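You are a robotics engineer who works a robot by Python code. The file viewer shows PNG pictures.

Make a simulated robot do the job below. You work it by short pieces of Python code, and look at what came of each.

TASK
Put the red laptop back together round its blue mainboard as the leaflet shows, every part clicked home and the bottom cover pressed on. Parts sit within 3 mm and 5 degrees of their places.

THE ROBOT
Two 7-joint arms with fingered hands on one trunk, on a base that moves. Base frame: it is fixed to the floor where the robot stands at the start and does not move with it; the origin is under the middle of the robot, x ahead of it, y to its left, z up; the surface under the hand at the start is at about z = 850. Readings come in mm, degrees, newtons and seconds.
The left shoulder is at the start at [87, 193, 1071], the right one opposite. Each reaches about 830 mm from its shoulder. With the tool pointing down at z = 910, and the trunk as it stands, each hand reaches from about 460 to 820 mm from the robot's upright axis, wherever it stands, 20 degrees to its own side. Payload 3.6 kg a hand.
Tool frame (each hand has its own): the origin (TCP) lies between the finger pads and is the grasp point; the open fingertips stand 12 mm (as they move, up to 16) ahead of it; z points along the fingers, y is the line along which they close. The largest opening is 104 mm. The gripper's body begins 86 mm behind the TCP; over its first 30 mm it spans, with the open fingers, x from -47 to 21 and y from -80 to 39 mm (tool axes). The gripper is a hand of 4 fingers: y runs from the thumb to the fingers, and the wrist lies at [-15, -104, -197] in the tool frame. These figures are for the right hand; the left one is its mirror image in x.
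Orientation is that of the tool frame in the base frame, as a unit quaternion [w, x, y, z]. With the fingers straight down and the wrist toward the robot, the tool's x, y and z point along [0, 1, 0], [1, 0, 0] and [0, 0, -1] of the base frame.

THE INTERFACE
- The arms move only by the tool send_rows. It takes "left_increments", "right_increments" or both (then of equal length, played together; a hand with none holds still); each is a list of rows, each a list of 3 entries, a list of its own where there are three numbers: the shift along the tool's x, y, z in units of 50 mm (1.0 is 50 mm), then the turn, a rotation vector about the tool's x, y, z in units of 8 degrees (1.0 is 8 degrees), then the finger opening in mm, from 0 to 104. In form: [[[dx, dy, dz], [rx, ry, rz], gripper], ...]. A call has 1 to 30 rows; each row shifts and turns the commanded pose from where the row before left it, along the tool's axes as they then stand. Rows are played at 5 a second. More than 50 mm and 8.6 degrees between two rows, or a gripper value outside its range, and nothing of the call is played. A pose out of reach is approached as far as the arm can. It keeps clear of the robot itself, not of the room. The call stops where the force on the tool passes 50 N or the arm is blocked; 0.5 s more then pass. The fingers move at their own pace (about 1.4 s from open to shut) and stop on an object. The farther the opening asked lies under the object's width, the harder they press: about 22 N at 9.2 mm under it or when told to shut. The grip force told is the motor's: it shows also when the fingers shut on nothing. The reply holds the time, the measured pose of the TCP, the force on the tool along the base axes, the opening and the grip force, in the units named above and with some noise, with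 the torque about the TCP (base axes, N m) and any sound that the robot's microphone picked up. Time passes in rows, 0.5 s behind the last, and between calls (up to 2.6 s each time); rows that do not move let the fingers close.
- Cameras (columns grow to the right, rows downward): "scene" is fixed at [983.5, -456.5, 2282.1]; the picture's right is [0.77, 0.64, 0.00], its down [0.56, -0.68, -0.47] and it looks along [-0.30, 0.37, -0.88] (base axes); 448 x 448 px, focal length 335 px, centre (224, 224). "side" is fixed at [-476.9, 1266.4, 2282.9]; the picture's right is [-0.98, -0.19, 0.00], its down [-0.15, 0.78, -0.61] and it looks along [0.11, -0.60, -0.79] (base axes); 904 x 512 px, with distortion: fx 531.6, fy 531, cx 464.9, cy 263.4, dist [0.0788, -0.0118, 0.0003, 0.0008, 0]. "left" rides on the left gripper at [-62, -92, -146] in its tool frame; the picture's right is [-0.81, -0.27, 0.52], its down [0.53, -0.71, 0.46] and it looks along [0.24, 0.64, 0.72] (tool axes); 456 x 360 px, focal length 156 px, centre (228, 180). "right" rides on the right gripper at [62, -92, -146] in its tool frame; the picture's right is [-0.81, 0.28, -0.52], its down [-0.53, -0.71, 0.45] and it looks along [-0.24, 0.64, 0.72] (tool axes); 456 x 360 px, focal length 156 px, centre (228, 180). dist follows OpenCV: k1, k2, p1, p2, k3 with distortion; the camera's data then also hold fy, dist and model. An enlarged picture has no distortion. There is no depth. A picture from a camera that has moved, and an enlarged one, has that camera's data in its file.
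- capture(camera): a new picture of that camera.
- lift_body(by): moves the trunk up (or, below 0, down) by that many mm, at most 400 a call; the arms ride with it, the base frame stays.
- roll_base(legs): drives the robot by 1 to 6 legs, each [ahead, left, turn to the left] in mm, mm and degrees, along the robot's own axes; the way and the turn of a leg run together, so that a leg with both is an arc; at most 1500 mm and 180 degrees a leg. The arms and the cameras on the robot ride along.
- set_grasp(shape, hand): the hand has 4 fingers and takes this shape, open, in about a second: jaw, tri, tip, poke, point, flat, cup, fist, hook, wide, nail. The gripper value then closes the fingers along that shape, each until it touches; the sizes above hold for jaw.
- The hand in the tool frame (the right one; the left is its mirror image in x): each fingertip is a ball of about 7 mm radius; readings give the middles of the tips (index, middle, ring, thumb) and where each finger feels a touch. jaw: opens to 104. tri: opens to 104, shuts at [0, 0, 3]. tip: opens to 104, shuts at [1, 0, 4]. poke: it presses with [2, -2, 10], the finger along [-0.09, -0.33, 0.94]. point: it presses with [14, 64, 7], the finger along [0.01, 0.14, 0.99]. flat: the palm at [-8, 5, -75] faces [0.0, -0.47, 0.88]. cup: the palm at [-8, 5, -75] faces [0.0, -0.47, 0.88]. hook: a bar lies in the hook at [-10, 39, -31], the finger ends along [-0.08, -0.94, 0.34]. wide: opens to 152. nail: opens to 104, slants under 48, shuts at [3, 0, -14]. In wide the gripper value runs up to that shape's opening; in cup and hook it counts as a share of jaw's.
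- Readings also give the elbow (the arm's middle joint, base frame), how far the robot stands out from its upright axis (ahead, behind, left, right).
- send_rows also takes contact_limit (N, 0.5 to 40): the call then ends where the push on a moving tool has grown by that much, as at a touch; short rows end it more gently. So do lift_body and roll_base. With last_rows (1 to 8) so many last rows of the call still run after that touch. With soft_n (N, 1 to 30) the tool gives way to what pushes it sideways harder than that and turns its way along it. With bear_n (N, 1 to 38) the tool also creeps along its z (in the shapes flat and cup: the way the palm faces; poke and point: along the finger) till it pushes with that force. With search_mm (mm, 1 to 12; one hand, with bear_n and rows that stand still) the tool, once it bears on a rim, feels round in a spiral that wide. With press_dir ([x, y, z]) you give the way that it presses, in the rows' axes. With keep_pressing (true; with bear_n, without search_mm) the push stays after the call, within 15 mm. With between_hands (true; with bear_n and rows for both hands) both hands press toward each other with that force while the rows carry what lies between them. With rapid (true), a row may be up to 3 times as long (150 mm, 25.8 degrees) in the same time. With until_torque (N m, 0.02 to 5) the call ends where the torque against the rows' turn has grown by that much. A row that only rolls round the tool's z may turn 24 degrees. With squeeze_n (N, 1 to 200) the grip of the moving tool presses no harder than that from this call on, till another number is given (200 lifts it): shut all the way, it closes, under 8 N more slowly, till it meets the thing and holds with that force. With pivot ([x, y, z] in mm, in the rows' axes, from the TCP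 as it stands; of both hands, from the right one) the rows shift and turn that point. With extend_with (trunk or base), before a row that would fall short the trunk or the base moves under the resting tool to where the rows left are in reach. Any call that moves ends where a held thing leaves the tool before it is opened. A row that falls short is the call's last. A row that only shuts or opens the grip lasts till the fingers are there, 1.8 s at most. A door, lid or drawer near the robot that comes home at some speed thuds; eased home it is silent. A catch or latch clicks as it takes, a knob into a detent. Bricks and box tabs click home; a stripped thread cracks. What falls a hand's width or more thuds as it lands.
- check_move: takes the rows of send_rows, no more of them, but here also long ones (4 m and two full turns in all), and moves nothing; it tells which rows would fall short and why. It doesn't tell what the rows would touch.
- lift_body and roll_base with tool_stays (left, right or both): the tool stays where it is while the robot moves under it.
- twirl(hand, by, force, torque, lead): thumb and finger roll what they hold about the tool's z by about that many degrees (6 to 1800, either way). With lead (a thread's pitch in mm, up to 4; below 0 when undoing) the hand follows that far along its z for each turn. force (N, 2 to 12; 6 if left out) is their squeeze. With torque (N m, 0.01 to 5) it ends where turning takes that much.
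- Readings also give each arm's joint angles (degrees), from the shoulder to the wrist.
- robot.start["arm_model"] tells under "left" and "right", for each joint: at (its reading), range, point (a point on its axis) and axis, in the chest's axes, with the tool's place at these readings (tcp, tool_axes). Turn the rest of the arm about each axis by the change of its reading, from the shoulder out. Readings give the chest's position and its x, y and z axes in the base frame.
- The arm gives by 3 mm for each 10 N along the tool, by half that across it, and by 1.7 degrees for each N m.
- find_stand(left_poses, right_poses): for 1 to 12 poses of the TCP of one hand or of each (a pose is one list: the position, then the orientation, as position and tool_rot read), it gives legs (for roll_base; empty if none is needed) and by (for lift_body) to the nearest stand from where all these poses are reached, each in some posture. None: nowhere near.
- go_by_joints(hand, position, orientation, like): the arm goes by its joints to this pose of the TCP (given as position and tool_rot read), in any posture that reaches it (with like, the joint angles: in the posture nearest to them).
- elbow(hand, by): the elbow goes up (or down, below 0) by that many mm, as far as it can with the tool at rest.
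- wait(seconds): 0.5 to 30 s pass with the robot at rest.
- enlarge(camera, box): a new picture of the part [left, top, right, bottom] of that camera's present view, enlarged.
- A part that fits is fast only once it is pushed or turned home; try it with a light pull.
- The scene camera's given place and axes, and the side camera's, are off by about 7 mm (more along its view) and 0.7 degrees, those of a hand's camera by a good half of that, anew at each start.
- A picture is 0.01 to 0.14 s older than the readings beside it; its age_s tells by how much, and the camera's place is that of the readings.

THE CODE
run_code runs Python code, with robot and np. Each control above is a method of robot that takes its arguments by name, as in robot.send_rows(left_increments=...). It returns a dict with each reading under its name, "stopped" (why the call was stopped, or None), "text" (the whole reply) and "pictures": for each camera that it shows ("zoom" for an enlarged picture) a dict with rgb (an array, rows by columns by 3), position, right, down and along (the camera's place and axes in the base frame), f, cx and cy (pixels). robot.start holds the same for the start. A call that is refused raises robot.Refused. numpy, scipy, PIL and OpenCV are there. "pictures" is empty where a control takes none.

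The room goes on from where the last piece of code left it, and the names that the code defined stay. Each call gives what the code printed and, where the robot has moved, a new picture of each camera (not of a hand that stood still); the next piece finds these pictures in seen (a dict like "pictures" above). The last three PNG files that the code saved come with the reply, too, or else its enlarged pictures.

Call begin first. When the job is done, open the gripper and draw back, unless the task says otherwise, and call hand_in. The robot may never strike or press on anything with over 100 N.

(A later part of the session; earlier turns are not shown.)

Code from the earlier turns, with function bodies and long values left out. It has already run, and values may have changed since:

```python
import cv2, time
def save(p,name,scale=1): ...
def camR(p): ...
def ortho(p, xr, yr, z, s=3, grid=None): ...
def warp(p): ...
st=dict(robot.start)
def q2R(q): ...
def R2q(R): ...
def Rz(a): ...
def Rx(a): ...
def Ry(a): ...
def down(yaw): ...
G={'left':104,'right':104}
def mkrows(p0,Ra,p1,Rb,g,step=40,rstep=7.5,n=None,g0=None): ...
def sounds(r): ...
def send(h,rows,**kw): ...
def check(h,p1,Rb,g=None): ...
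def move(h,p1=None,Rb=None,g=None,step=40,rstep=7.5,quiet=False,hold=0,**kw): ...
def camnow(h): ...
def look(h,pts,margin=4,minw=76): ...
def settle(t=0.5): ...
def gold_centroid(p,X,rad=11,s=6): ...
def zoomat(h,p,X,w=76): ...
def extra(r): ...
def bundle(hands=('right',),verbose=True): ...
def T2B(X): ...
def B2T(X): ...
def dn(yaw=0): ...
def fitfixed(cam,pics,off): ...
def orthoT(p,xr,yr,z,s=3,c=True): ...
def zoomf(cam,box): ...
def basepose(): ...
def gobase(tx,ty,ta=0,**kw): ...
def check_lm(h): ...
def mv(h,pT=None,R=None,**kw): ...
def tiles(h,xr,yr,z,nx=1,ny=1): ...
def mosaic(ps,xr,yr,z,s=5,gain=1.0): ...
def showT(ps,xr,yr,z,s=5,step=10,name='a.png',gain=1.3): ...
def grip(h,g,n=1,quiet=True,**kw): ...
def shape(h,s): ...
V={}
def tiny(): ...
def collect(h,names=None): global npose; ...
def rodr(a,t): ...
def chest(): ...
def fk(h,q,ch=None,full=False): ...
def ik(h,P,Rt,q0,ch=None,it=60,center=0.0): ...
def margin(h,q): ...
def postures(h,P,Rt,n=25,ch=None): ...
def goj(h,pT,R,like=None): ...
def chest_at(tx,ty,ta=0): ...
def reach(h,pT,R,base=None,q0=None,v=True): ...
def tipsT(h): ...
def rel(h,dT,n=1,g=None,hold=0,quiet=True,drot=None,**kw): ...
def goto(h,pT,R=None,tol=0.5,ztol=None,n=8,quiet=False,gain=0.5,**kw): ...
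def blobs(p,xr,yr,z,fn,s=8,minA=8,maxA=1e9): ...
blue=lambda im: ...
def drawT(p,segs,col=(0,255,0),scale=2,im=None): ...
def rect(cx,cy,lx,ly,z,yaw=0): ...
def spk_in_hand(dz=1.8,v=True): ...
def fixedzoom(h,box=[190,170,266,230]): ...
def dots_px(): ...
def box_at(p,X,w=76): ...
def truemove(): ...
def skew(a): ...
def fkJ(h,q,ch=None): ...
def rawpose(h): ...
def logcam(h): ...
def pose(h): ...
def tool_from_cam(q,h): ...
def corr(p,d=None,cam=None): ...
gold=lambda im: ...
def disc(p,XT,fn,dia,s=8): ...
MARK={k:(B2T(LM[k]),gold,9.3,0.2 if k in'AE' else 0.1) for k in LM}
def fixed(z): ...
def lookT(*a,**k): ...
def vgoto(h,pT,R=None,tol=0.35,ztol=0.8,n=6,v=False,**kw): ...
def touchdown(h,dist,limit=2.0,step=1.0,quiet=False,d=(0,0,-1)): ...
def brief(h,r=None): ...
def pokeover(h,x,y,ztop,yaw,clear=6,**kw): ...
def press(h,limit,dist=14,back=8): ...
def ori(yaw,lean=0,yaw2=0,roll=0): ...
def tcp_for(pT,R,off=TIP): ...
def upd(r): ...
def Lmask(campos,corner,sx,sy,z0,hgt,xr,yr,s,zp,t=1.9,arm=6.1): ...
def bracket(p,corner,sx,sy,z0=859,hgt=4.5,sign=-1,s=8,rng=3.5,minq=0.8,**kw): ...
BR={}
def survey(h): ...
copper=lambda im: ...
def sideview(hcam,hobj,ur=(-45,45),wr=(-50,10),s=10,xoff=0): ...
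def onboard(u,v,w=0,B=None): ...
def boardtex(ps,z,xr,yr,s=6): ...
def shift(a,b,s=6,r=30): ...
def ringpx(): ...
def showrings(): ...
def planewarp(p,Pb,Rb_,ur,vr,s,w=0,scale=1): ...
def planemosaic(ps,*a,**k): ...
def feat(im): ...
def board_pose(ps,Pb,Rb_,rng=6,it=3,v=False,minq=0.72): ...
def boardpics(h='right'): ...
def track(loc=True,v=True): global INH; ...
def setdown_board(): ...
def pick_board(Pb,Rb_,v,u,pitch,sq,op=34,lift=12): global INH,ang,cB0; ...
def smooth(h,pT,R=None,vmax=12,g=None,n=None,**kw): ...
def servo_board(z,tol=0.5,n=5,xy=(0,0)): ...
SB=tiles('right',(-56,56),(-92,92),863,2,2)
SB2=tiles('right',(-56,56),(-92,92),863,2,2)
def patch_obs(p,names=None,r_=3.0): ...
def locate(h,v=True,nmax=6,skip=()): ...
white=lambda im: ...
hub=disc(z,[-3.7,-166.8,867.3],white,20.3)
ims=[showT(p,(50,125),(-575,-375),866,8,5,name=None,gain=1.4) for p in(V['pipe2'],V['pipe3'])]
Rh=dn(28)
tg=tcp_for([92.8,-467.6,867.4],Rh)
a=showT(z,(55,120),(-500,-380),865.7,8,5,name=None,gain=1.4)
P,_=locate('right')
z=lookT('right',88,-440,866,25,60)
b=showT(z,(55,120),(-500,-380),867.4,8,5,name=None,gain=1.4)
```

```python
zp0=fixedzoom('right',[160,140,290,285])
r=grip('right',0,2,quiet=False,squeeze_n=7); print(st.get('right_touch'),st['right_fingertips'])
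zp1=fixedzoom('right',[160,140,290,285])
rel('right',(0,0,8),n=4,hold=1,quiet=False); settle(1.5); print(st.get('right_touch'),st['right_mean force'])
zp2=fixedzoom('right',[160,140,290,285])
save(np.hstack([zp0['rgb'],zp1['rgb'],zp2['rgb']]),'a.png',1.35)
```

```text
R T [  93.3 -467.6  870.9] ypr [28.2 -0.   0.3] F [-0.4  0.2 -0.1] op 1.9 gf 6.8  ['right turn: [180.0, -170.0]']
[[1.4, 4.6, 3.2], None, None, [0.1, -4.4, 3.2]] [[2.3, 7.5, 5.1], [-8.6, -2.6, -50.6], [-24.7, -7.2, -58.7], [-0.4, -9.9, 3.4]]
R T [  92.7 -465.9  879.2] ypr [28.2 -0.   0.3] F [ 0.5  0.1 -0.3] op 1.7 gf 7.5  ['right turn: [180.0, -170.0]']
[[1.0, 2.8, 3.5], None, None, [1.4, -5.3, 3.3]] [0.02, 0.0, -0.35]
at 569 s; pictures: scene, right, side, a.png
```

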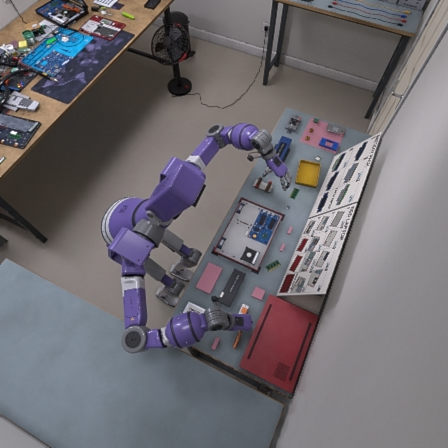

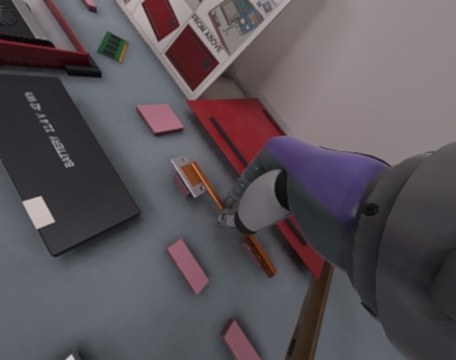

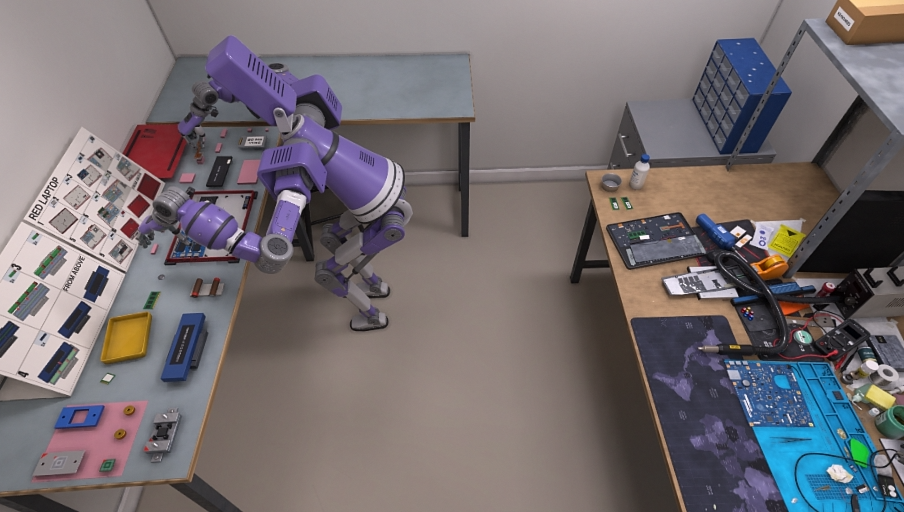

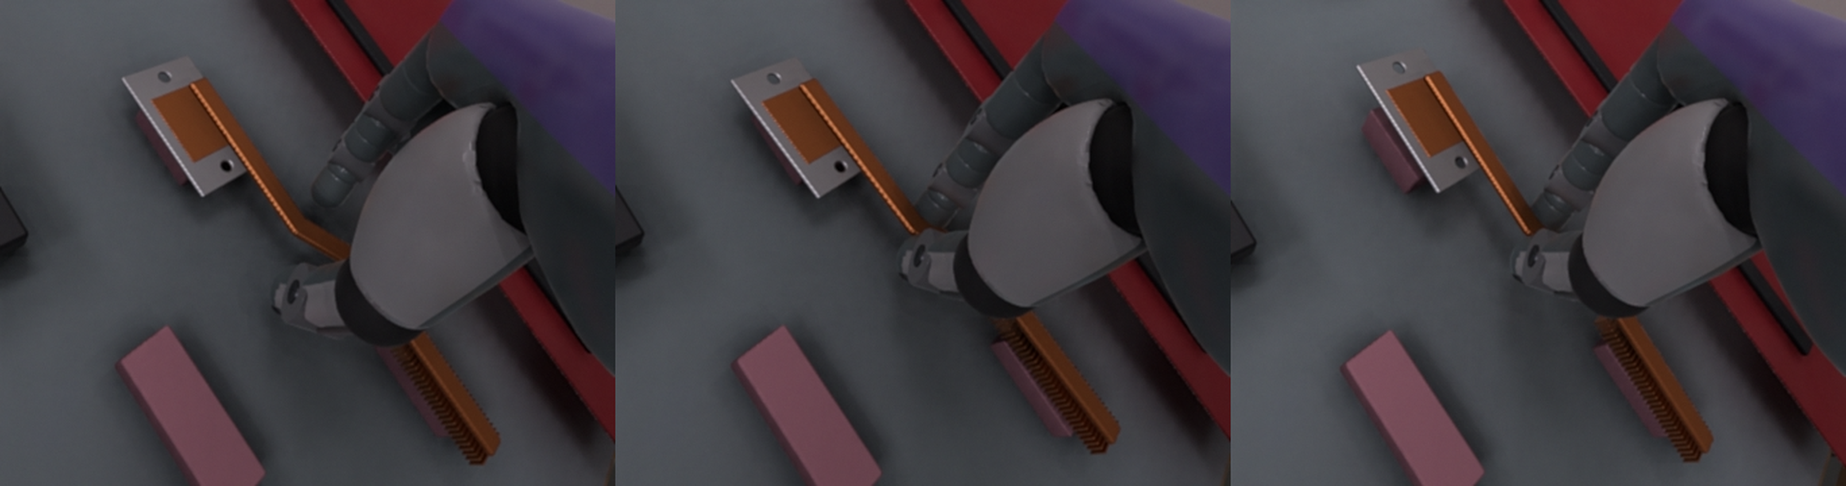

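```python
rel('right',(0,0,6),n=3,hold=1,quiet=False); settle(1.5); print(st.get('right_touch'),st['right_mean force'])
zp3=fixedzoom('right',[160,140,290,285])
a=zp2['rgb'].astype(float).mean(2); b=zp3['rgb'].astype(float).mean(2)
save(np.hstack([zp3['rgb'],np.clip(np.dstack([a,b,b])*1.5,0,255).astype(np.uint8)]),'a.png',1.6)
```

```text
R T [  94.1 -467.2  884.8] ypr [28.2 -0.1  0.3] F [-0.1 -0.6 -0.8] op 1.2 gf 7.3  ['right turn: [180.0, -170.0]']
[[1.4, 3.1, 3.7], None, None, [0.4, -5.6, 2.7]] [-0.17, 0.15, -0.57]
at 572 s; pictures: scene, right, side, a.png
```

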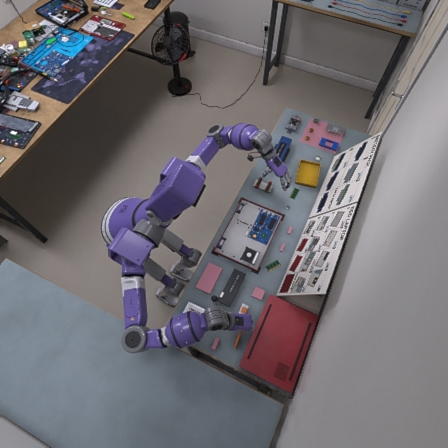

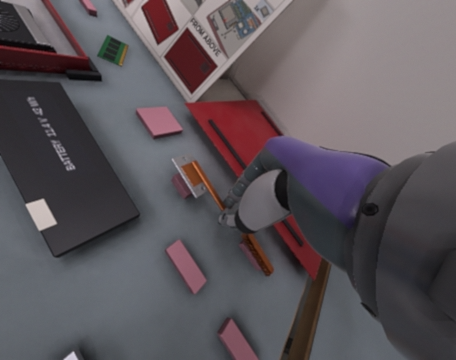

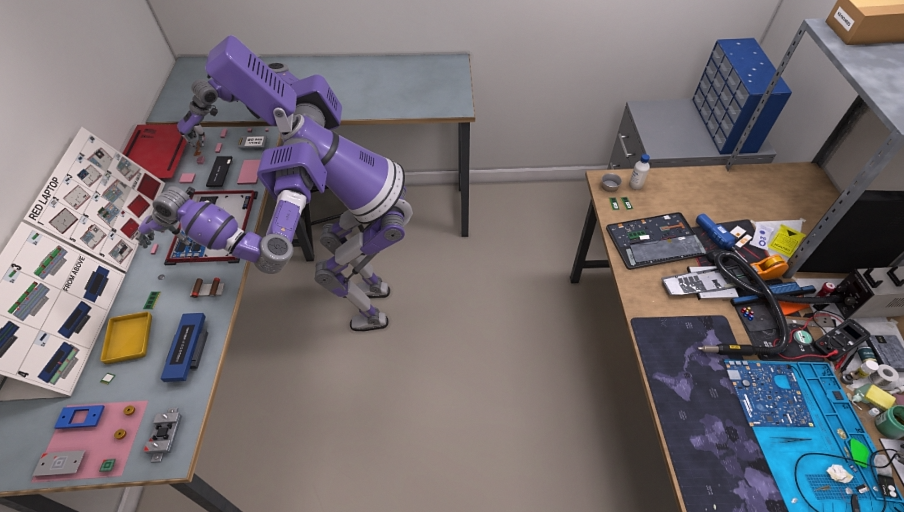

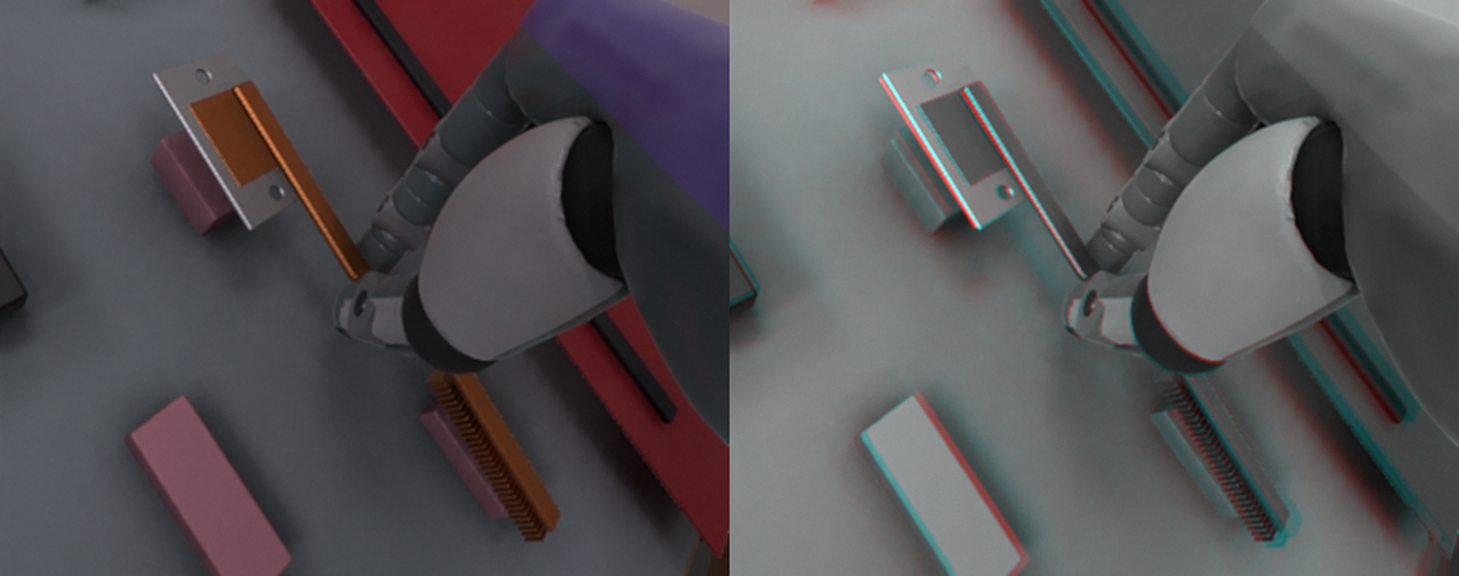

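```python
rel('right',(0,0,-13.5),n=10,contact_limit=2,quiet=False)
grip('right',24,2,quiet=False)
P,_=locate('right'); ps=[lookT('right',88,-440,866,25,60),lookT('right',100,-530,866,15,40)]
a=showT(ps,(55,120),(-575,-380),867.4,8,5,gain=1.4)
```

```text
R T [  92.8 -467.4  871.8] ypr [28.1 -0.   0.3] F [-0.   0.3 -0.5] op 0.0 gf 6.8  ['right turn: [180.0, -170.0]']
R T [  92.6 -467.1  871.9] ypr [28.2 -0.   0.3] F [-0.1  0.4 -0.3] op 24.8 gf 0.1  ['right turn: [180.0, -170.0]']
 loc 0  rms None TCP [  93.34 -467.87  871.74] ypr [28.16 -0.2   0.26] est [  92.6 -467.1  871.9]
at 576 s; pictures: scene, right, side, a.png
```

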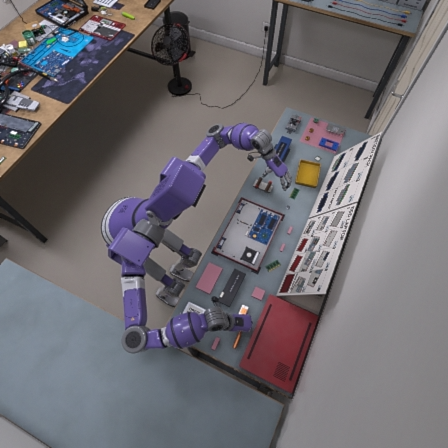

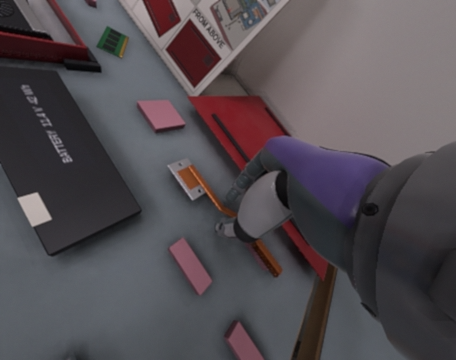

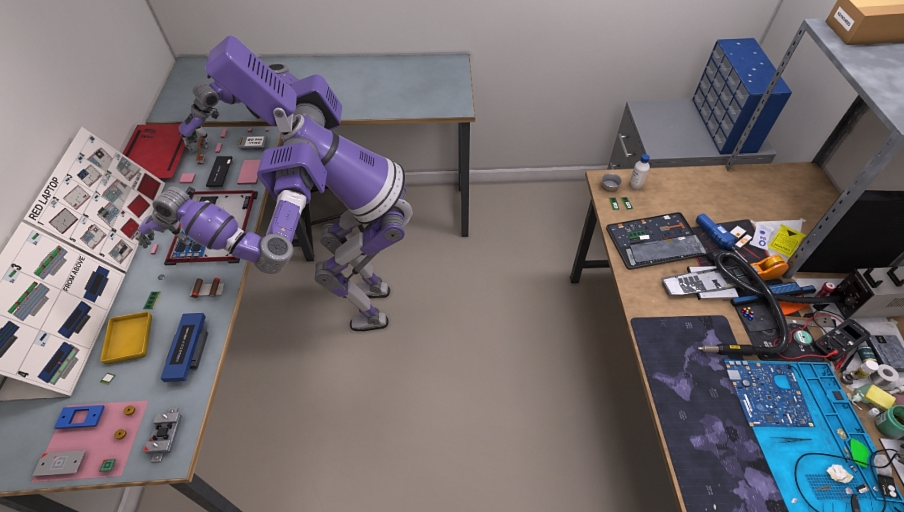

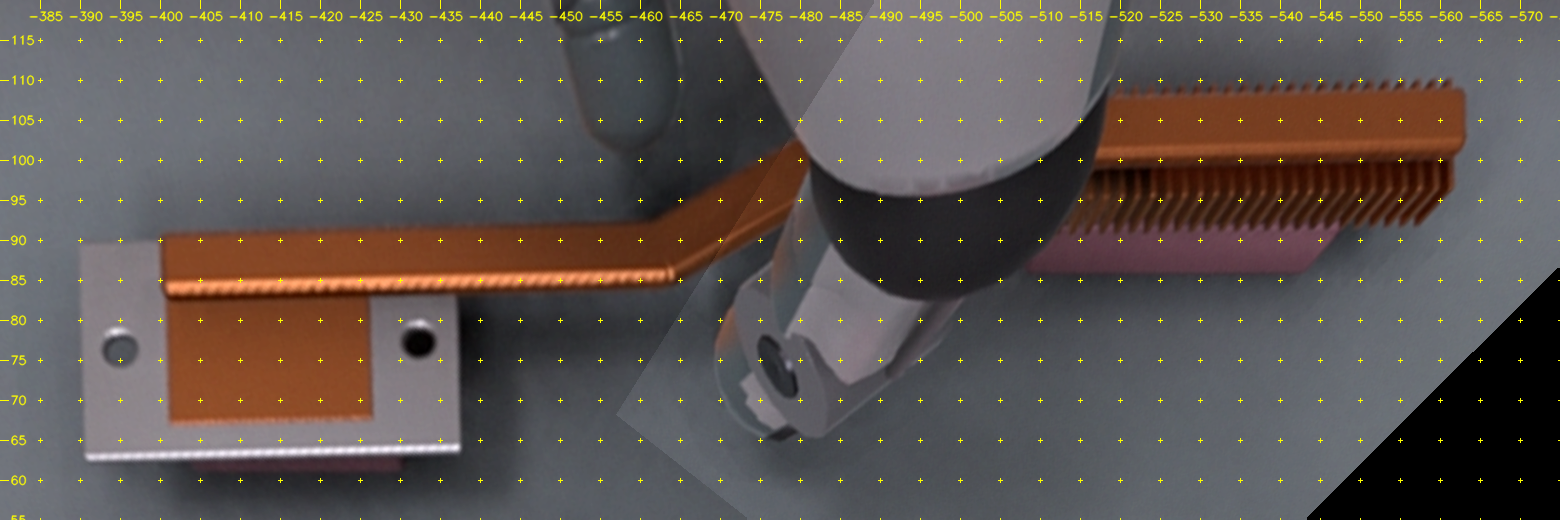

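```python
rel('right',(0,0,25),n=3); shape('right','tri'); grip('right',26,2)
Rh=dn(29.6)
mv('right',[93.3,-468.4,885],Rh,quiet=True,step=8); goto('right',[93.3,-468.4,871.0],Rh,step=5,tol=0.7,n=3,contact_limit=3)
print(tipsT('right')[[0,1,3]])
zp0=fixedzoom('right',[160,140,290,285])
r=grip('right',0,2,quiet=False,squeeze_n=8); print(st.get('right_touch'),st['right_fingertips'])
zp1=fixedzoom('right',[160,140,290,285])
rel('right',(0,0,12),n=4,hold=1,quiet=False); settle(1.5); print(st.get('right_touch'),st['right_mean force'])
zp3=fixedzoom('right',[160,140,290,285])
a=zp1['rgb'].astype(float).mean(2); b=zp3['rgb'].astype(float).mean(2)
save(np.hstack([zp0['rgb'],zp3['rgb'],np.clip(np.dstack([a,b,b])*1.5,0,255).astype(np.uint8)]),'a.png',1.35)
```

```text
it 1 R T [  93.3 -468.2  870.7] ypr [29.5 -0.1 -0. ] F [0.3 0.1 0.6] op 24.4 gf 0.0  ['right turn: [180.0, -170.0]']
[[ 106.02 -450.66  867.13]
 [ 115.45 -466.47  866.54]
 [  75.56 -478.85  867.48]]
R T [  93.3 -468.2  870.8] ypr [29.5 -0.1 -0. ] F [-0.3  0.5 -0.1] op 0.5 gf 8.6  ['right turn: [180.0, -170.0]']
[[11.0, 2.7, 3.5], [-10.2, 3.6, 4.0], None, [-0.2, -4.7, 4.0]] [[10.3, 8.2, 4.7], [-9.0, 9.3, 4.1], [-25.4, -6.8, -59.1], [-0.1, -9.8, 2.3]]
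R T [  92.5 -466.9  882.8] ypr [29.5 -0.1 -0. ] F [-0.2 -0.1 -0.3] op 0.3 gf 7.5  ['right turn: [180.0, -160.0]']
[[10.4, 2.6, 4.1], [-9.0, 3.9, 3.4], None, [0.6, -4.8, 4.2]] [-0.17, -0.06, -0.23]
at 586 s; pictures: scene, right, side, a.png
```

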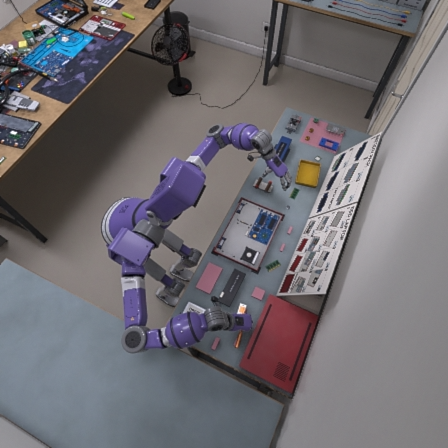

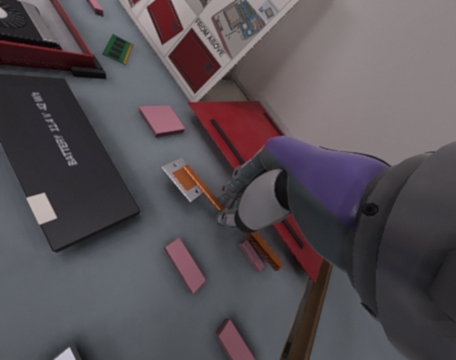

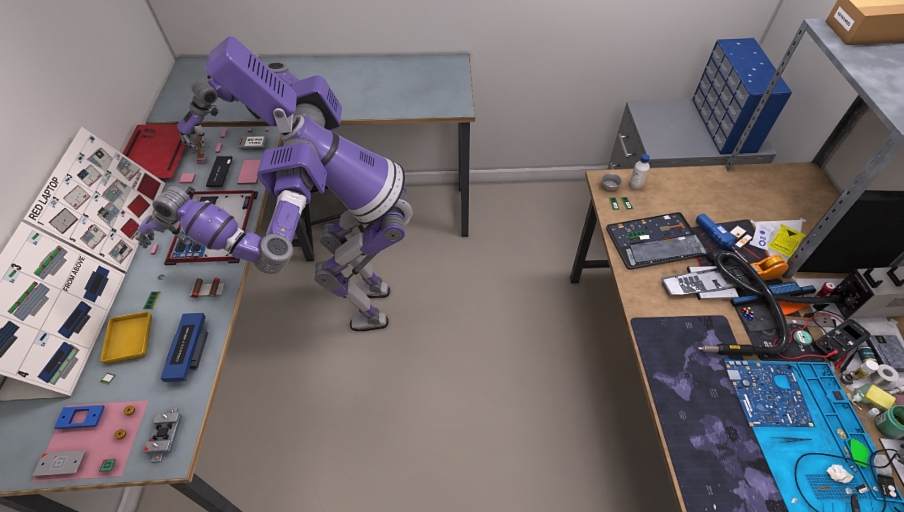

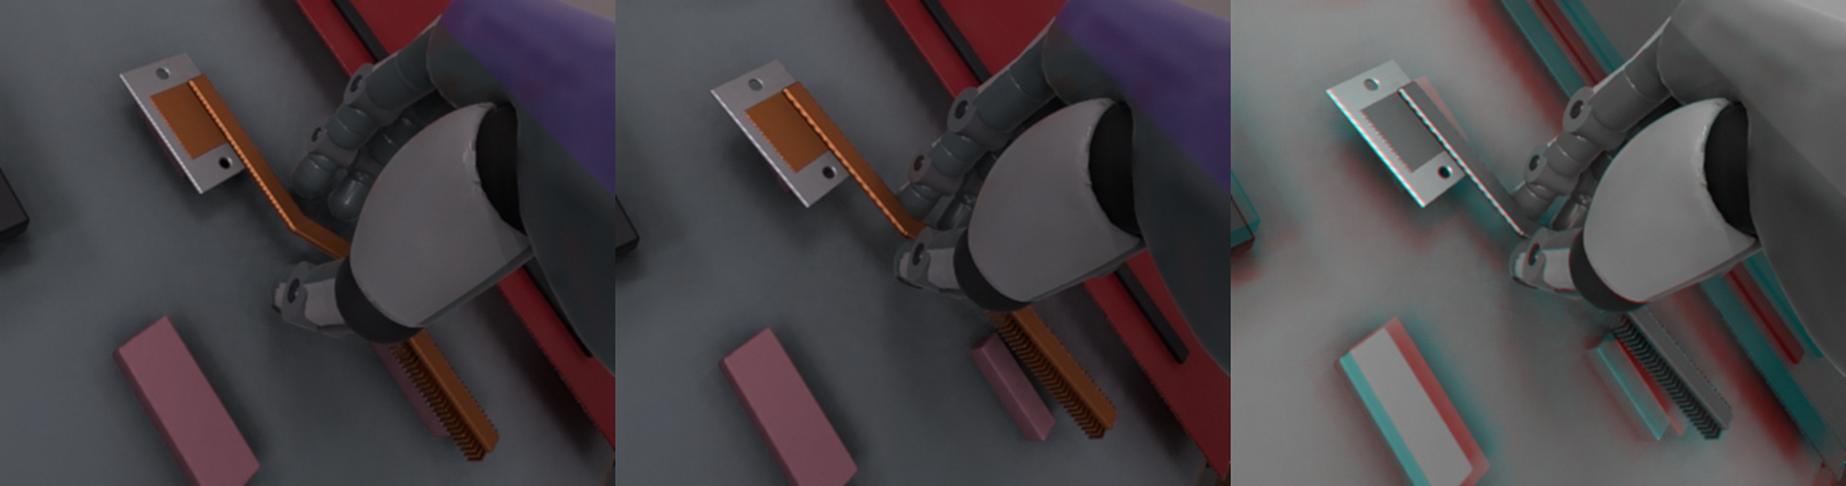

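```python
smooth('right',[92,-467,905],n=6)
smooth('right',[60,-330,905],vmax=25)
gobase(-500,-110,0)
smooth('right',[33,-101,890],dn(22.5),vmax=20)
P,_=locate('right'); ps=[lookT('right',22,-55,P[2]-5,22,45),lookT('right',45,-165,P[2]-5,15,40)]
zpl=P[2]-5.0; print(zpl,B2T(corr(ps[0])['position']))
showT(ps,(0,65),(-205,-10),zpl,8,5,gain=1.4);
```

```text
R T [  91.9 -467.6  905.8] ypr [29.5 -0.1 -0. ] F [ 0.1 -0.9 -1. ] op 0.4 gf 7.9  ['right turn: [180.0, -160.0]']
R T [  60.1 -330.1  905.2] ypr [29.5 -0.2 -0. ] F [0.5 0.1 0.7] op 0.4 gf 7.9  ['right turn: [160.0, -190.0]']
base (array([-497.14, -110.15]), -0.05000000000000071) None [] [582.0, 285.0, 567.0, 460.0]
R T [  32.8 -100.7  890. ] ypr [22.5  0.2  0.2] F [-0.4 -0.3 -0.9] op 0.3 gf 8.0  ['right turn: [140.0, -190.0]']
 loc 8 bafl drfr HUB rms 0.26 TCP [  32.06 -100.55  890.59] ypr [22.61  0.26  0.09] est [  32.8 -100.7  890. ]
885.5945902562505 [ -76.05  -78.91 1034.64]
at 594 s; pictures: scene, right, left, side, a.png
```

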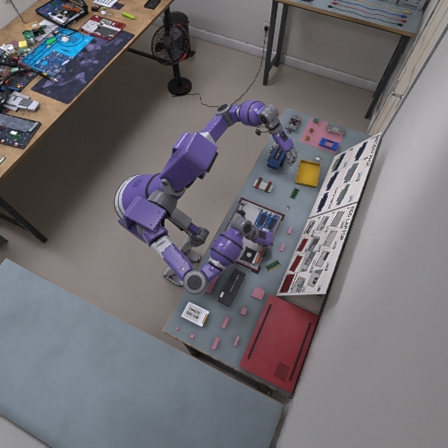

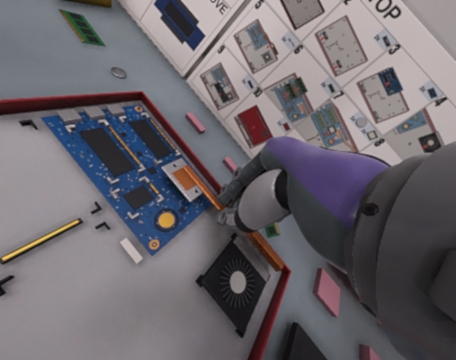

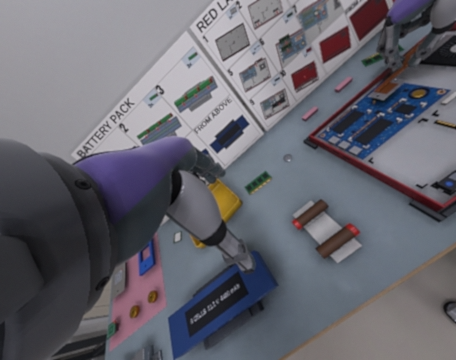

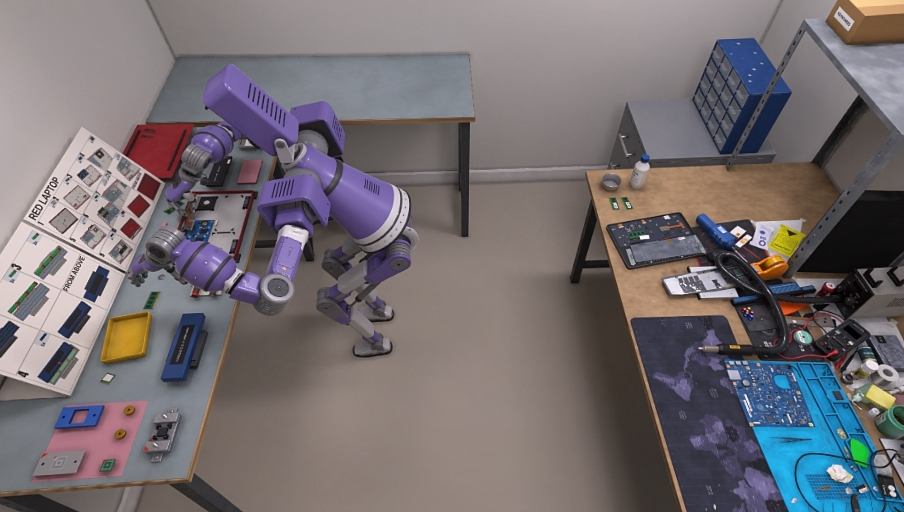

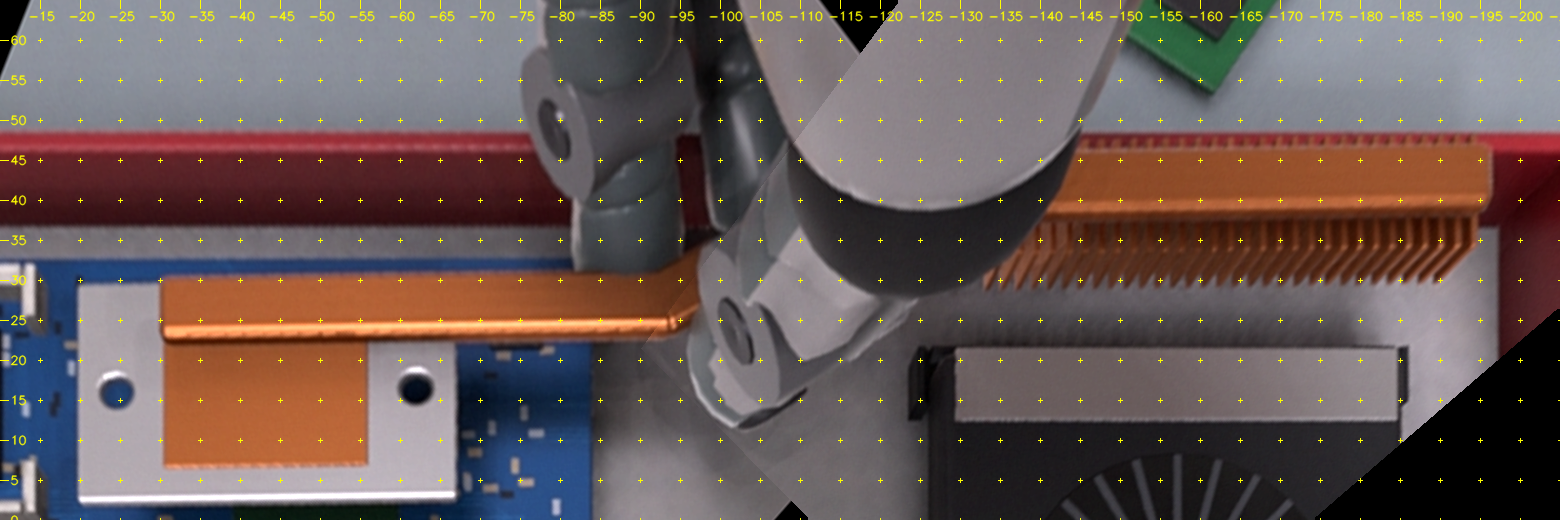

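```python
PINS=np.array([[21.8,-26.3],[21.8,-63.9]])
# pins from the two survey views (tips)
for ps_,nm in((SB,'a'),(SB2,'b')): print(B2T(corr(ps_[0])['position']))
off=np.array([16.6,-43.25])-P[:2]
tgt=np.array([21.8,-45.1])-off; print(tgt)
mv('left',[-40,200,980],dn(-40),quiet=True); mv('left',[70,150,935],dn(-65),quiet=True)
vgoto('right',[tgt[0],tgt[1],879],dn(22.2),tol=0.5,n=4)
P,_=locate('right'); zr=lookT('right',22,-45,P[2]-5,20,30)
locate('left'); zl=lookT('left',22,-45,P[2]-5,20,30); print(B2T(corr(zl)['position']))
segs=[np.array([[*p,863],[*p,870.5]]) for p in PINS]
ims=[showT(z,(0,45),(-80,-10),P[2]-5,12,5,name=None,gain=1.4) for z in(zr,zl)]
save(np.hstack(ims),'a.png')
```

```text
[ -53.23   -8.65 1075.08]
[-146.18 -112.24 1072.13]
[  37.26 -102.4 ]
 vgoto it 2 marks 11 TCP [  37.52 -102.51  879.45] err [-0.27  0.1  -0.45] rot [-0.02 -0.2   0.02] F [-0.6, -0.7, 0.8]
 loc 8 bafl HUB drfr rms 0.17 TCP [  37.52 -102.5   879.46] ypr [22.19  0.18  0.1 ] est [  37.5 -103.1  878.3]
 loc 13 drfl drnl S1 rms 0.63 TCP [ 70.55 150.07 936.3 ] ypr [-65.06  -0.03   0.02] est [ 71.7 150.4 936.5]
[ -24.28  208.53 1082.03]
at 598 s; pictures: scene, right, left, side, a.png
```

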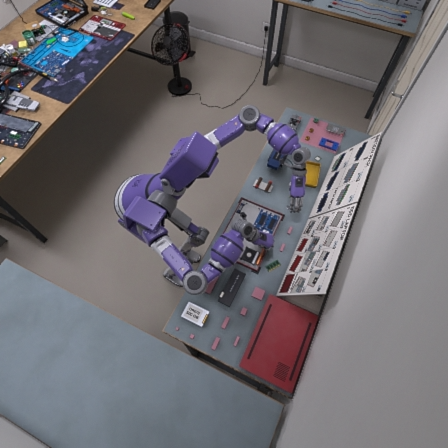

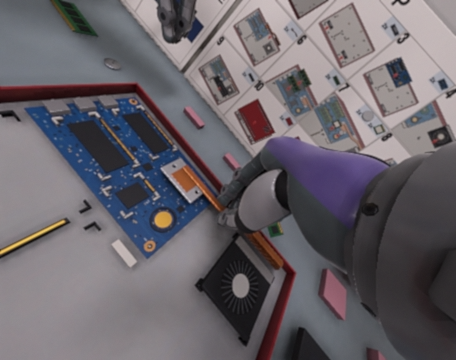

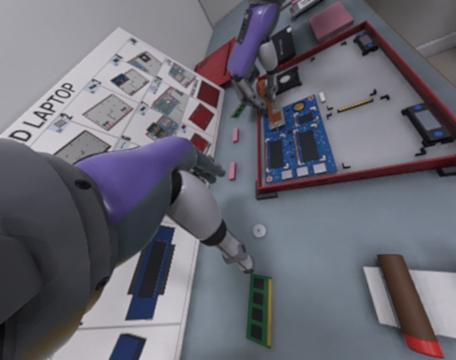

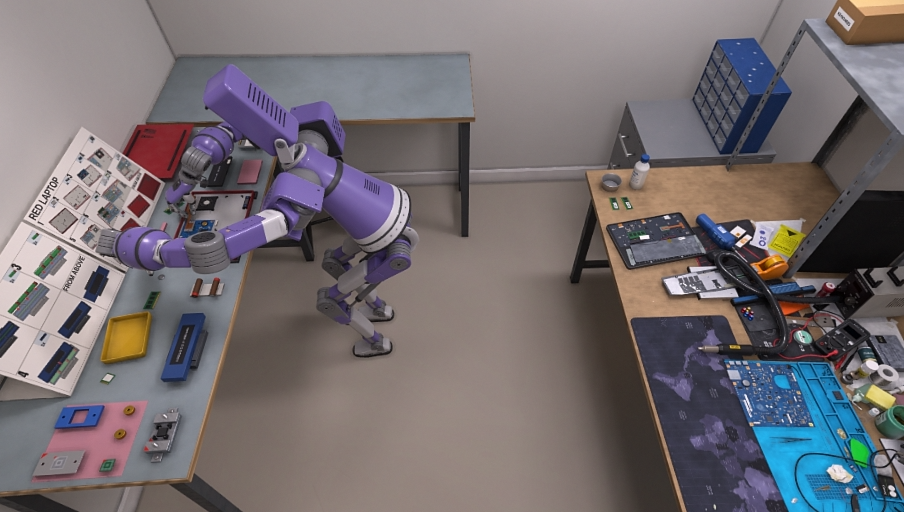

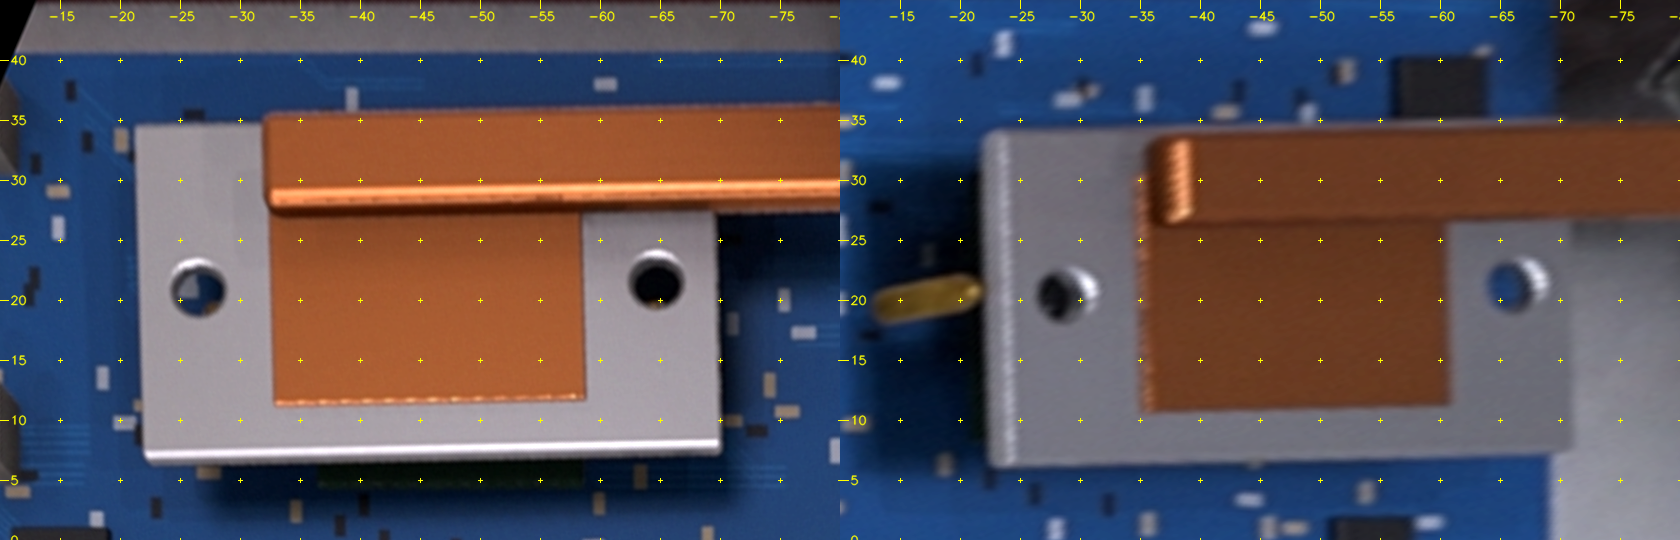

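```python
def holes_now(dzs=3.55):
    P,_=locate('right'); zr=lookT('right',22,-45,P[2]-dzs,20,30); locate('left',v=False); zl=lookT('left',22,-45,P[2]-dzs,20,30)
    ims=[]
    for z in(zr,zl):
        im=showT(z,(0,45),(-80,-10),P[2]-dzs,12,5,name=None,gain=1.4)
        for p in[(22.0,-26.2),(22.0,-63.9)]: cv2.circle(im,(int((-10-p[1])*12),int((45-p[0])*12)),18,(0,255,0),1)
        ims.append(im)
    save(np.hstack(ims),'a.png'); return P
vgoto('right',[37.6,-102.0,877],dn(20.9),tol=0.3,n=5)
holes_now()
```

```text
vgoto it 5 marks 11 TCP [  37.26 -102.22  877.54] err [ 0.34  0.22 -0.54] rot [-0.01 -0.04  0.07] F [-1.8, -1.4, 8.3]
 loc 8 bafl HUB drfr rms 0.22 TCP [  37.26 -102.22  877.54] ypr [20.83  0.04  0.02] est [  38.1 -102.8  877.6]
at 601 s; pictures: scene, side, a.png
```

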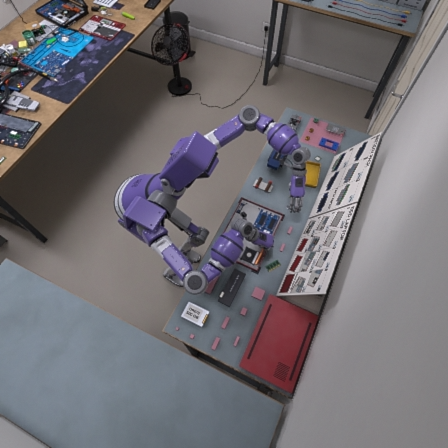

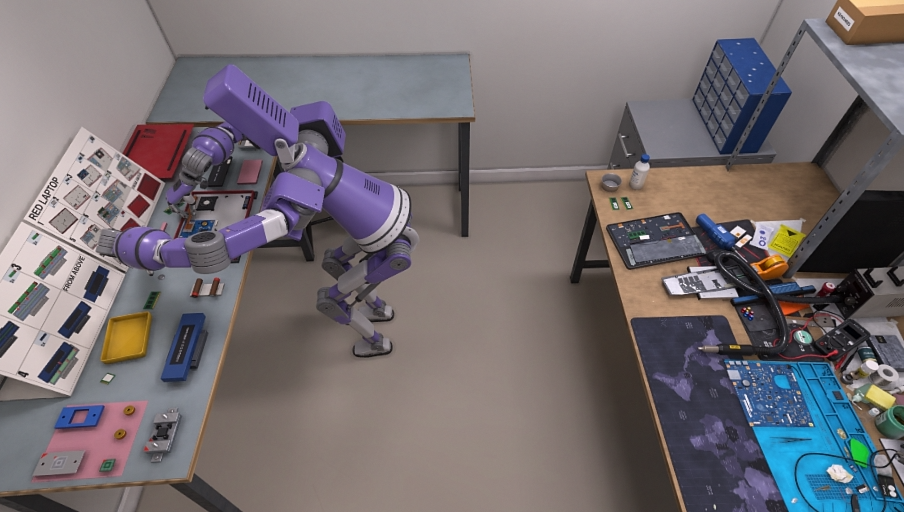

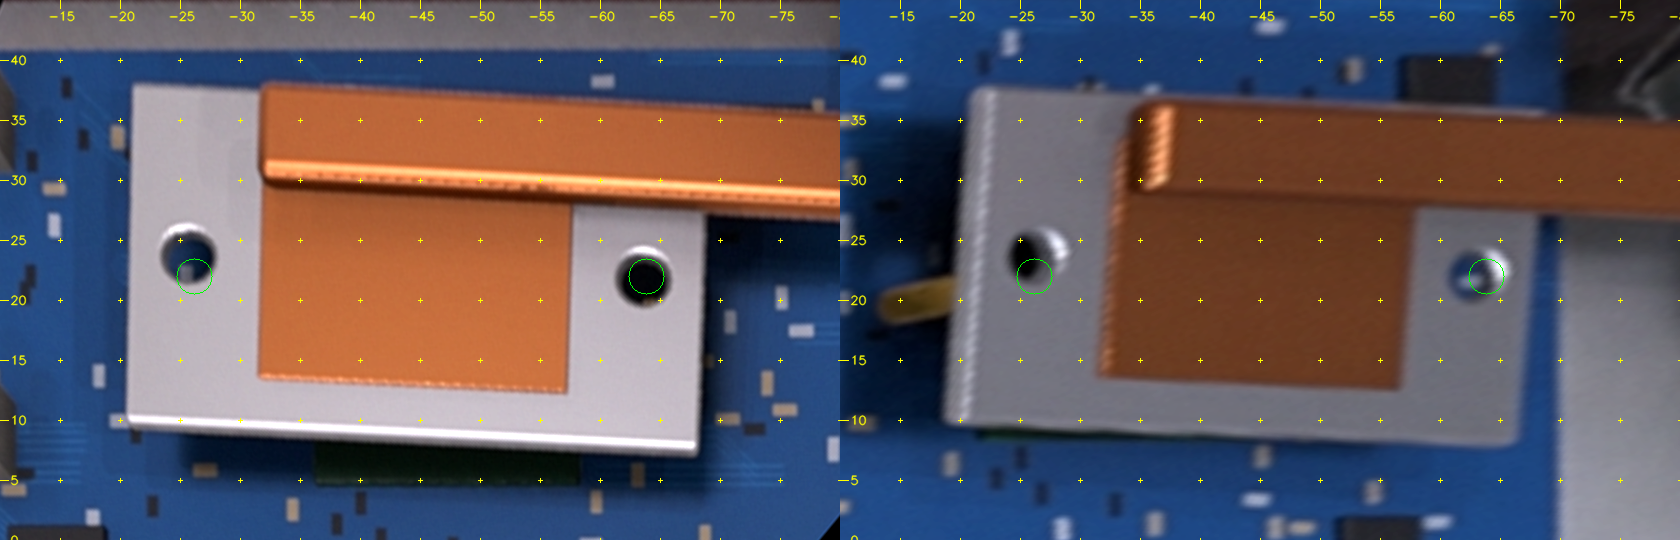

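```python
print(st.get('right_touch'))
rel('right',(0,0,7),n=3,hold=1,quiet=False)
P=holes_now(); print(st.get('right_touch'),st['right_opening'])
```

```text
[[10.8, 1.5, 4.8], [-8.7, 11.0, 3.9], None, [0.7, -6.6, 4.0]]
R T [  37.5 -102.8  880. ] ypr [20.7  0.5  0.1] F [-0.3  0.9  0.8] op 0.6 gf 8.2  ['right turn: [140.0, -160.0]']
 loc 8 bafl HUB drfr rms 0.21 TCP [  37.33 -102.4   880.36] ypr [20.83  0.49  0.08] est [  37.5 -102.8  880. ]
[[9.9, 2.0, 2.5], [-8.7, 7.5, 4.9], None, [0.8, -5.0, 3.6]] 0.6
at 602 s; pictures: scene, side, a.png
```

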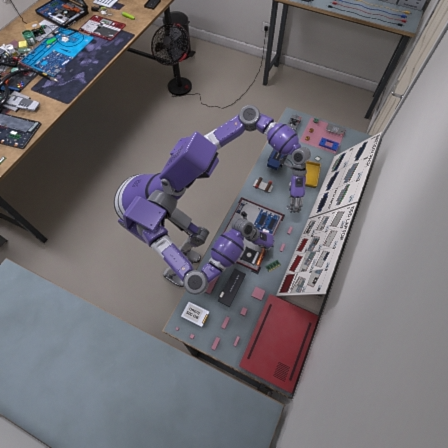

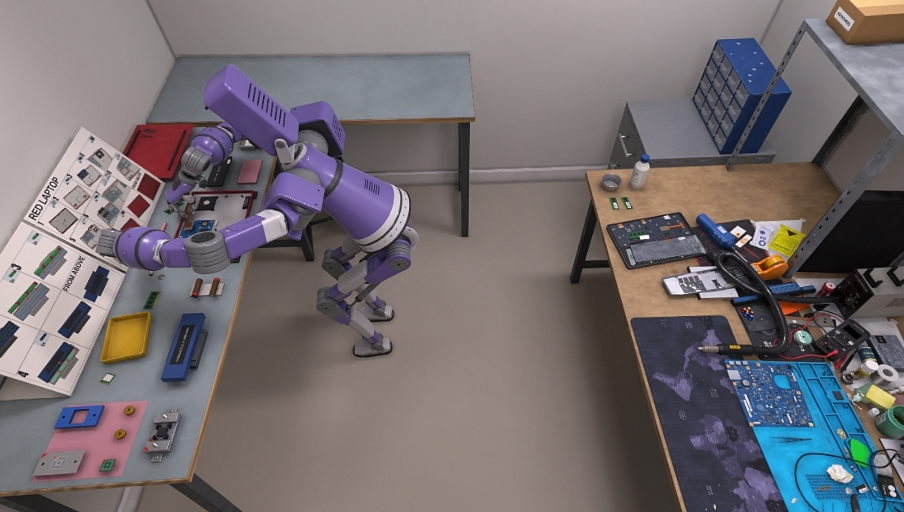

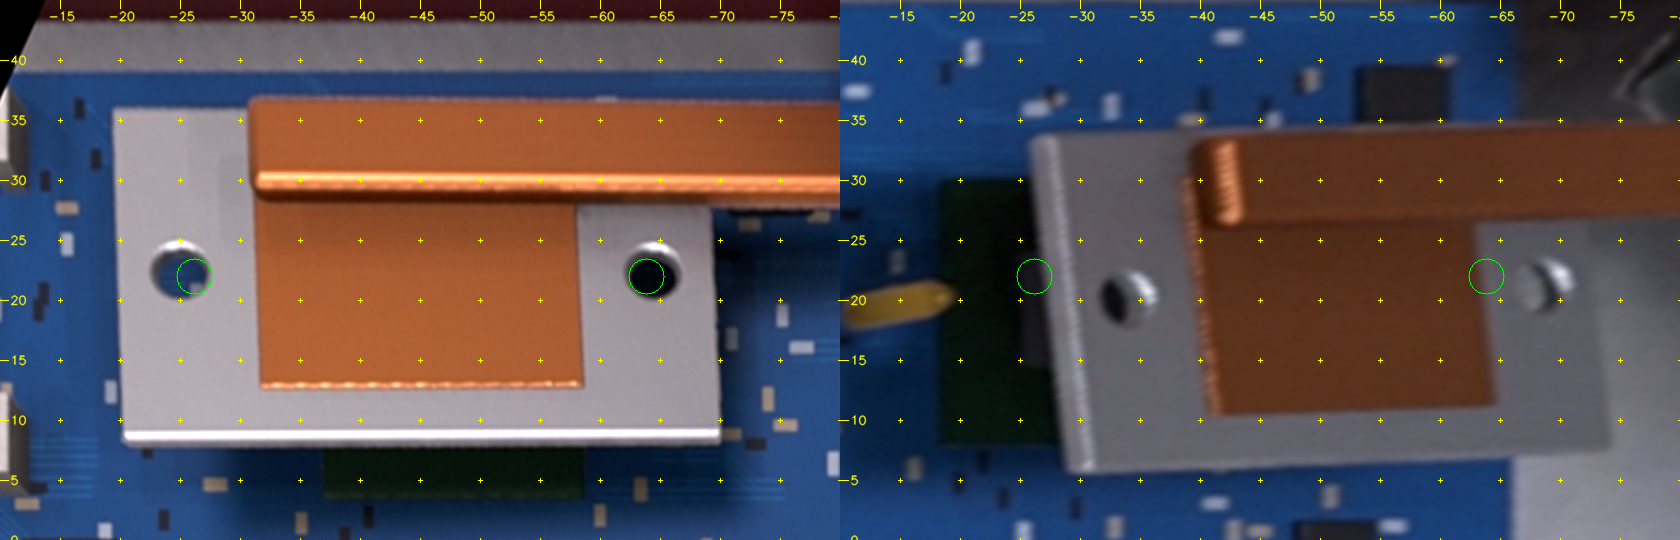

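```python
rel('right',(-3,0,10),n=4,hold=1,quiet=False); print(st.get('right_touch'))
P,Rt=locate('right'); locate('left')
zp=P[2]-1
pr=[lookT('right',19,-45,zp,20,30),lookT('right',42,-170,zp-5,15,35)]; pl=[lookT('left',19,-45,zp,20,30),lookT('left',42,-170,zp-5,15,35)]
print(zp,B2T(corr(pr[0])['position']),B2T(corr(pl[0])['position']))
save(np.vstack([showT(p,(-5,60),(-205,-10),zp,8,5,name=None,gain=1.4) for p in(pr,pl)]),'a.png')
```

```text
R T [  35.8 -101.2  889.9] ypr [20.7  0.5  0.2] F [ 0.5  0.4 -1.3] op 1.9 gf 8.3  ['right turn: [150.0, -160.0]']
[[9.9, 3.1, 1.4], [-8.9, 3.6, 4.1], None, [0.8, -5.0, 3.4]]
 loc 9 bafl drfr HUB rms 0.28 TCP [  34.79 -101.39  890.24] ypr [20.81  0.5   0.1 ] est [  35.8 -101.2  889.9]
 loc 15 drfl drnl S1 rms 0.6 TCP [ 70.7  149.98 936.21] ypr [-65.07  -0.01   0.01] est [ 71.7 150.6 937. ]
889.2363081501516 [ -72.02  -76.18 1034.67] [ -24.07  208.42 1081.99]
at 603 s; pictures: scene, right, side, a.png
```

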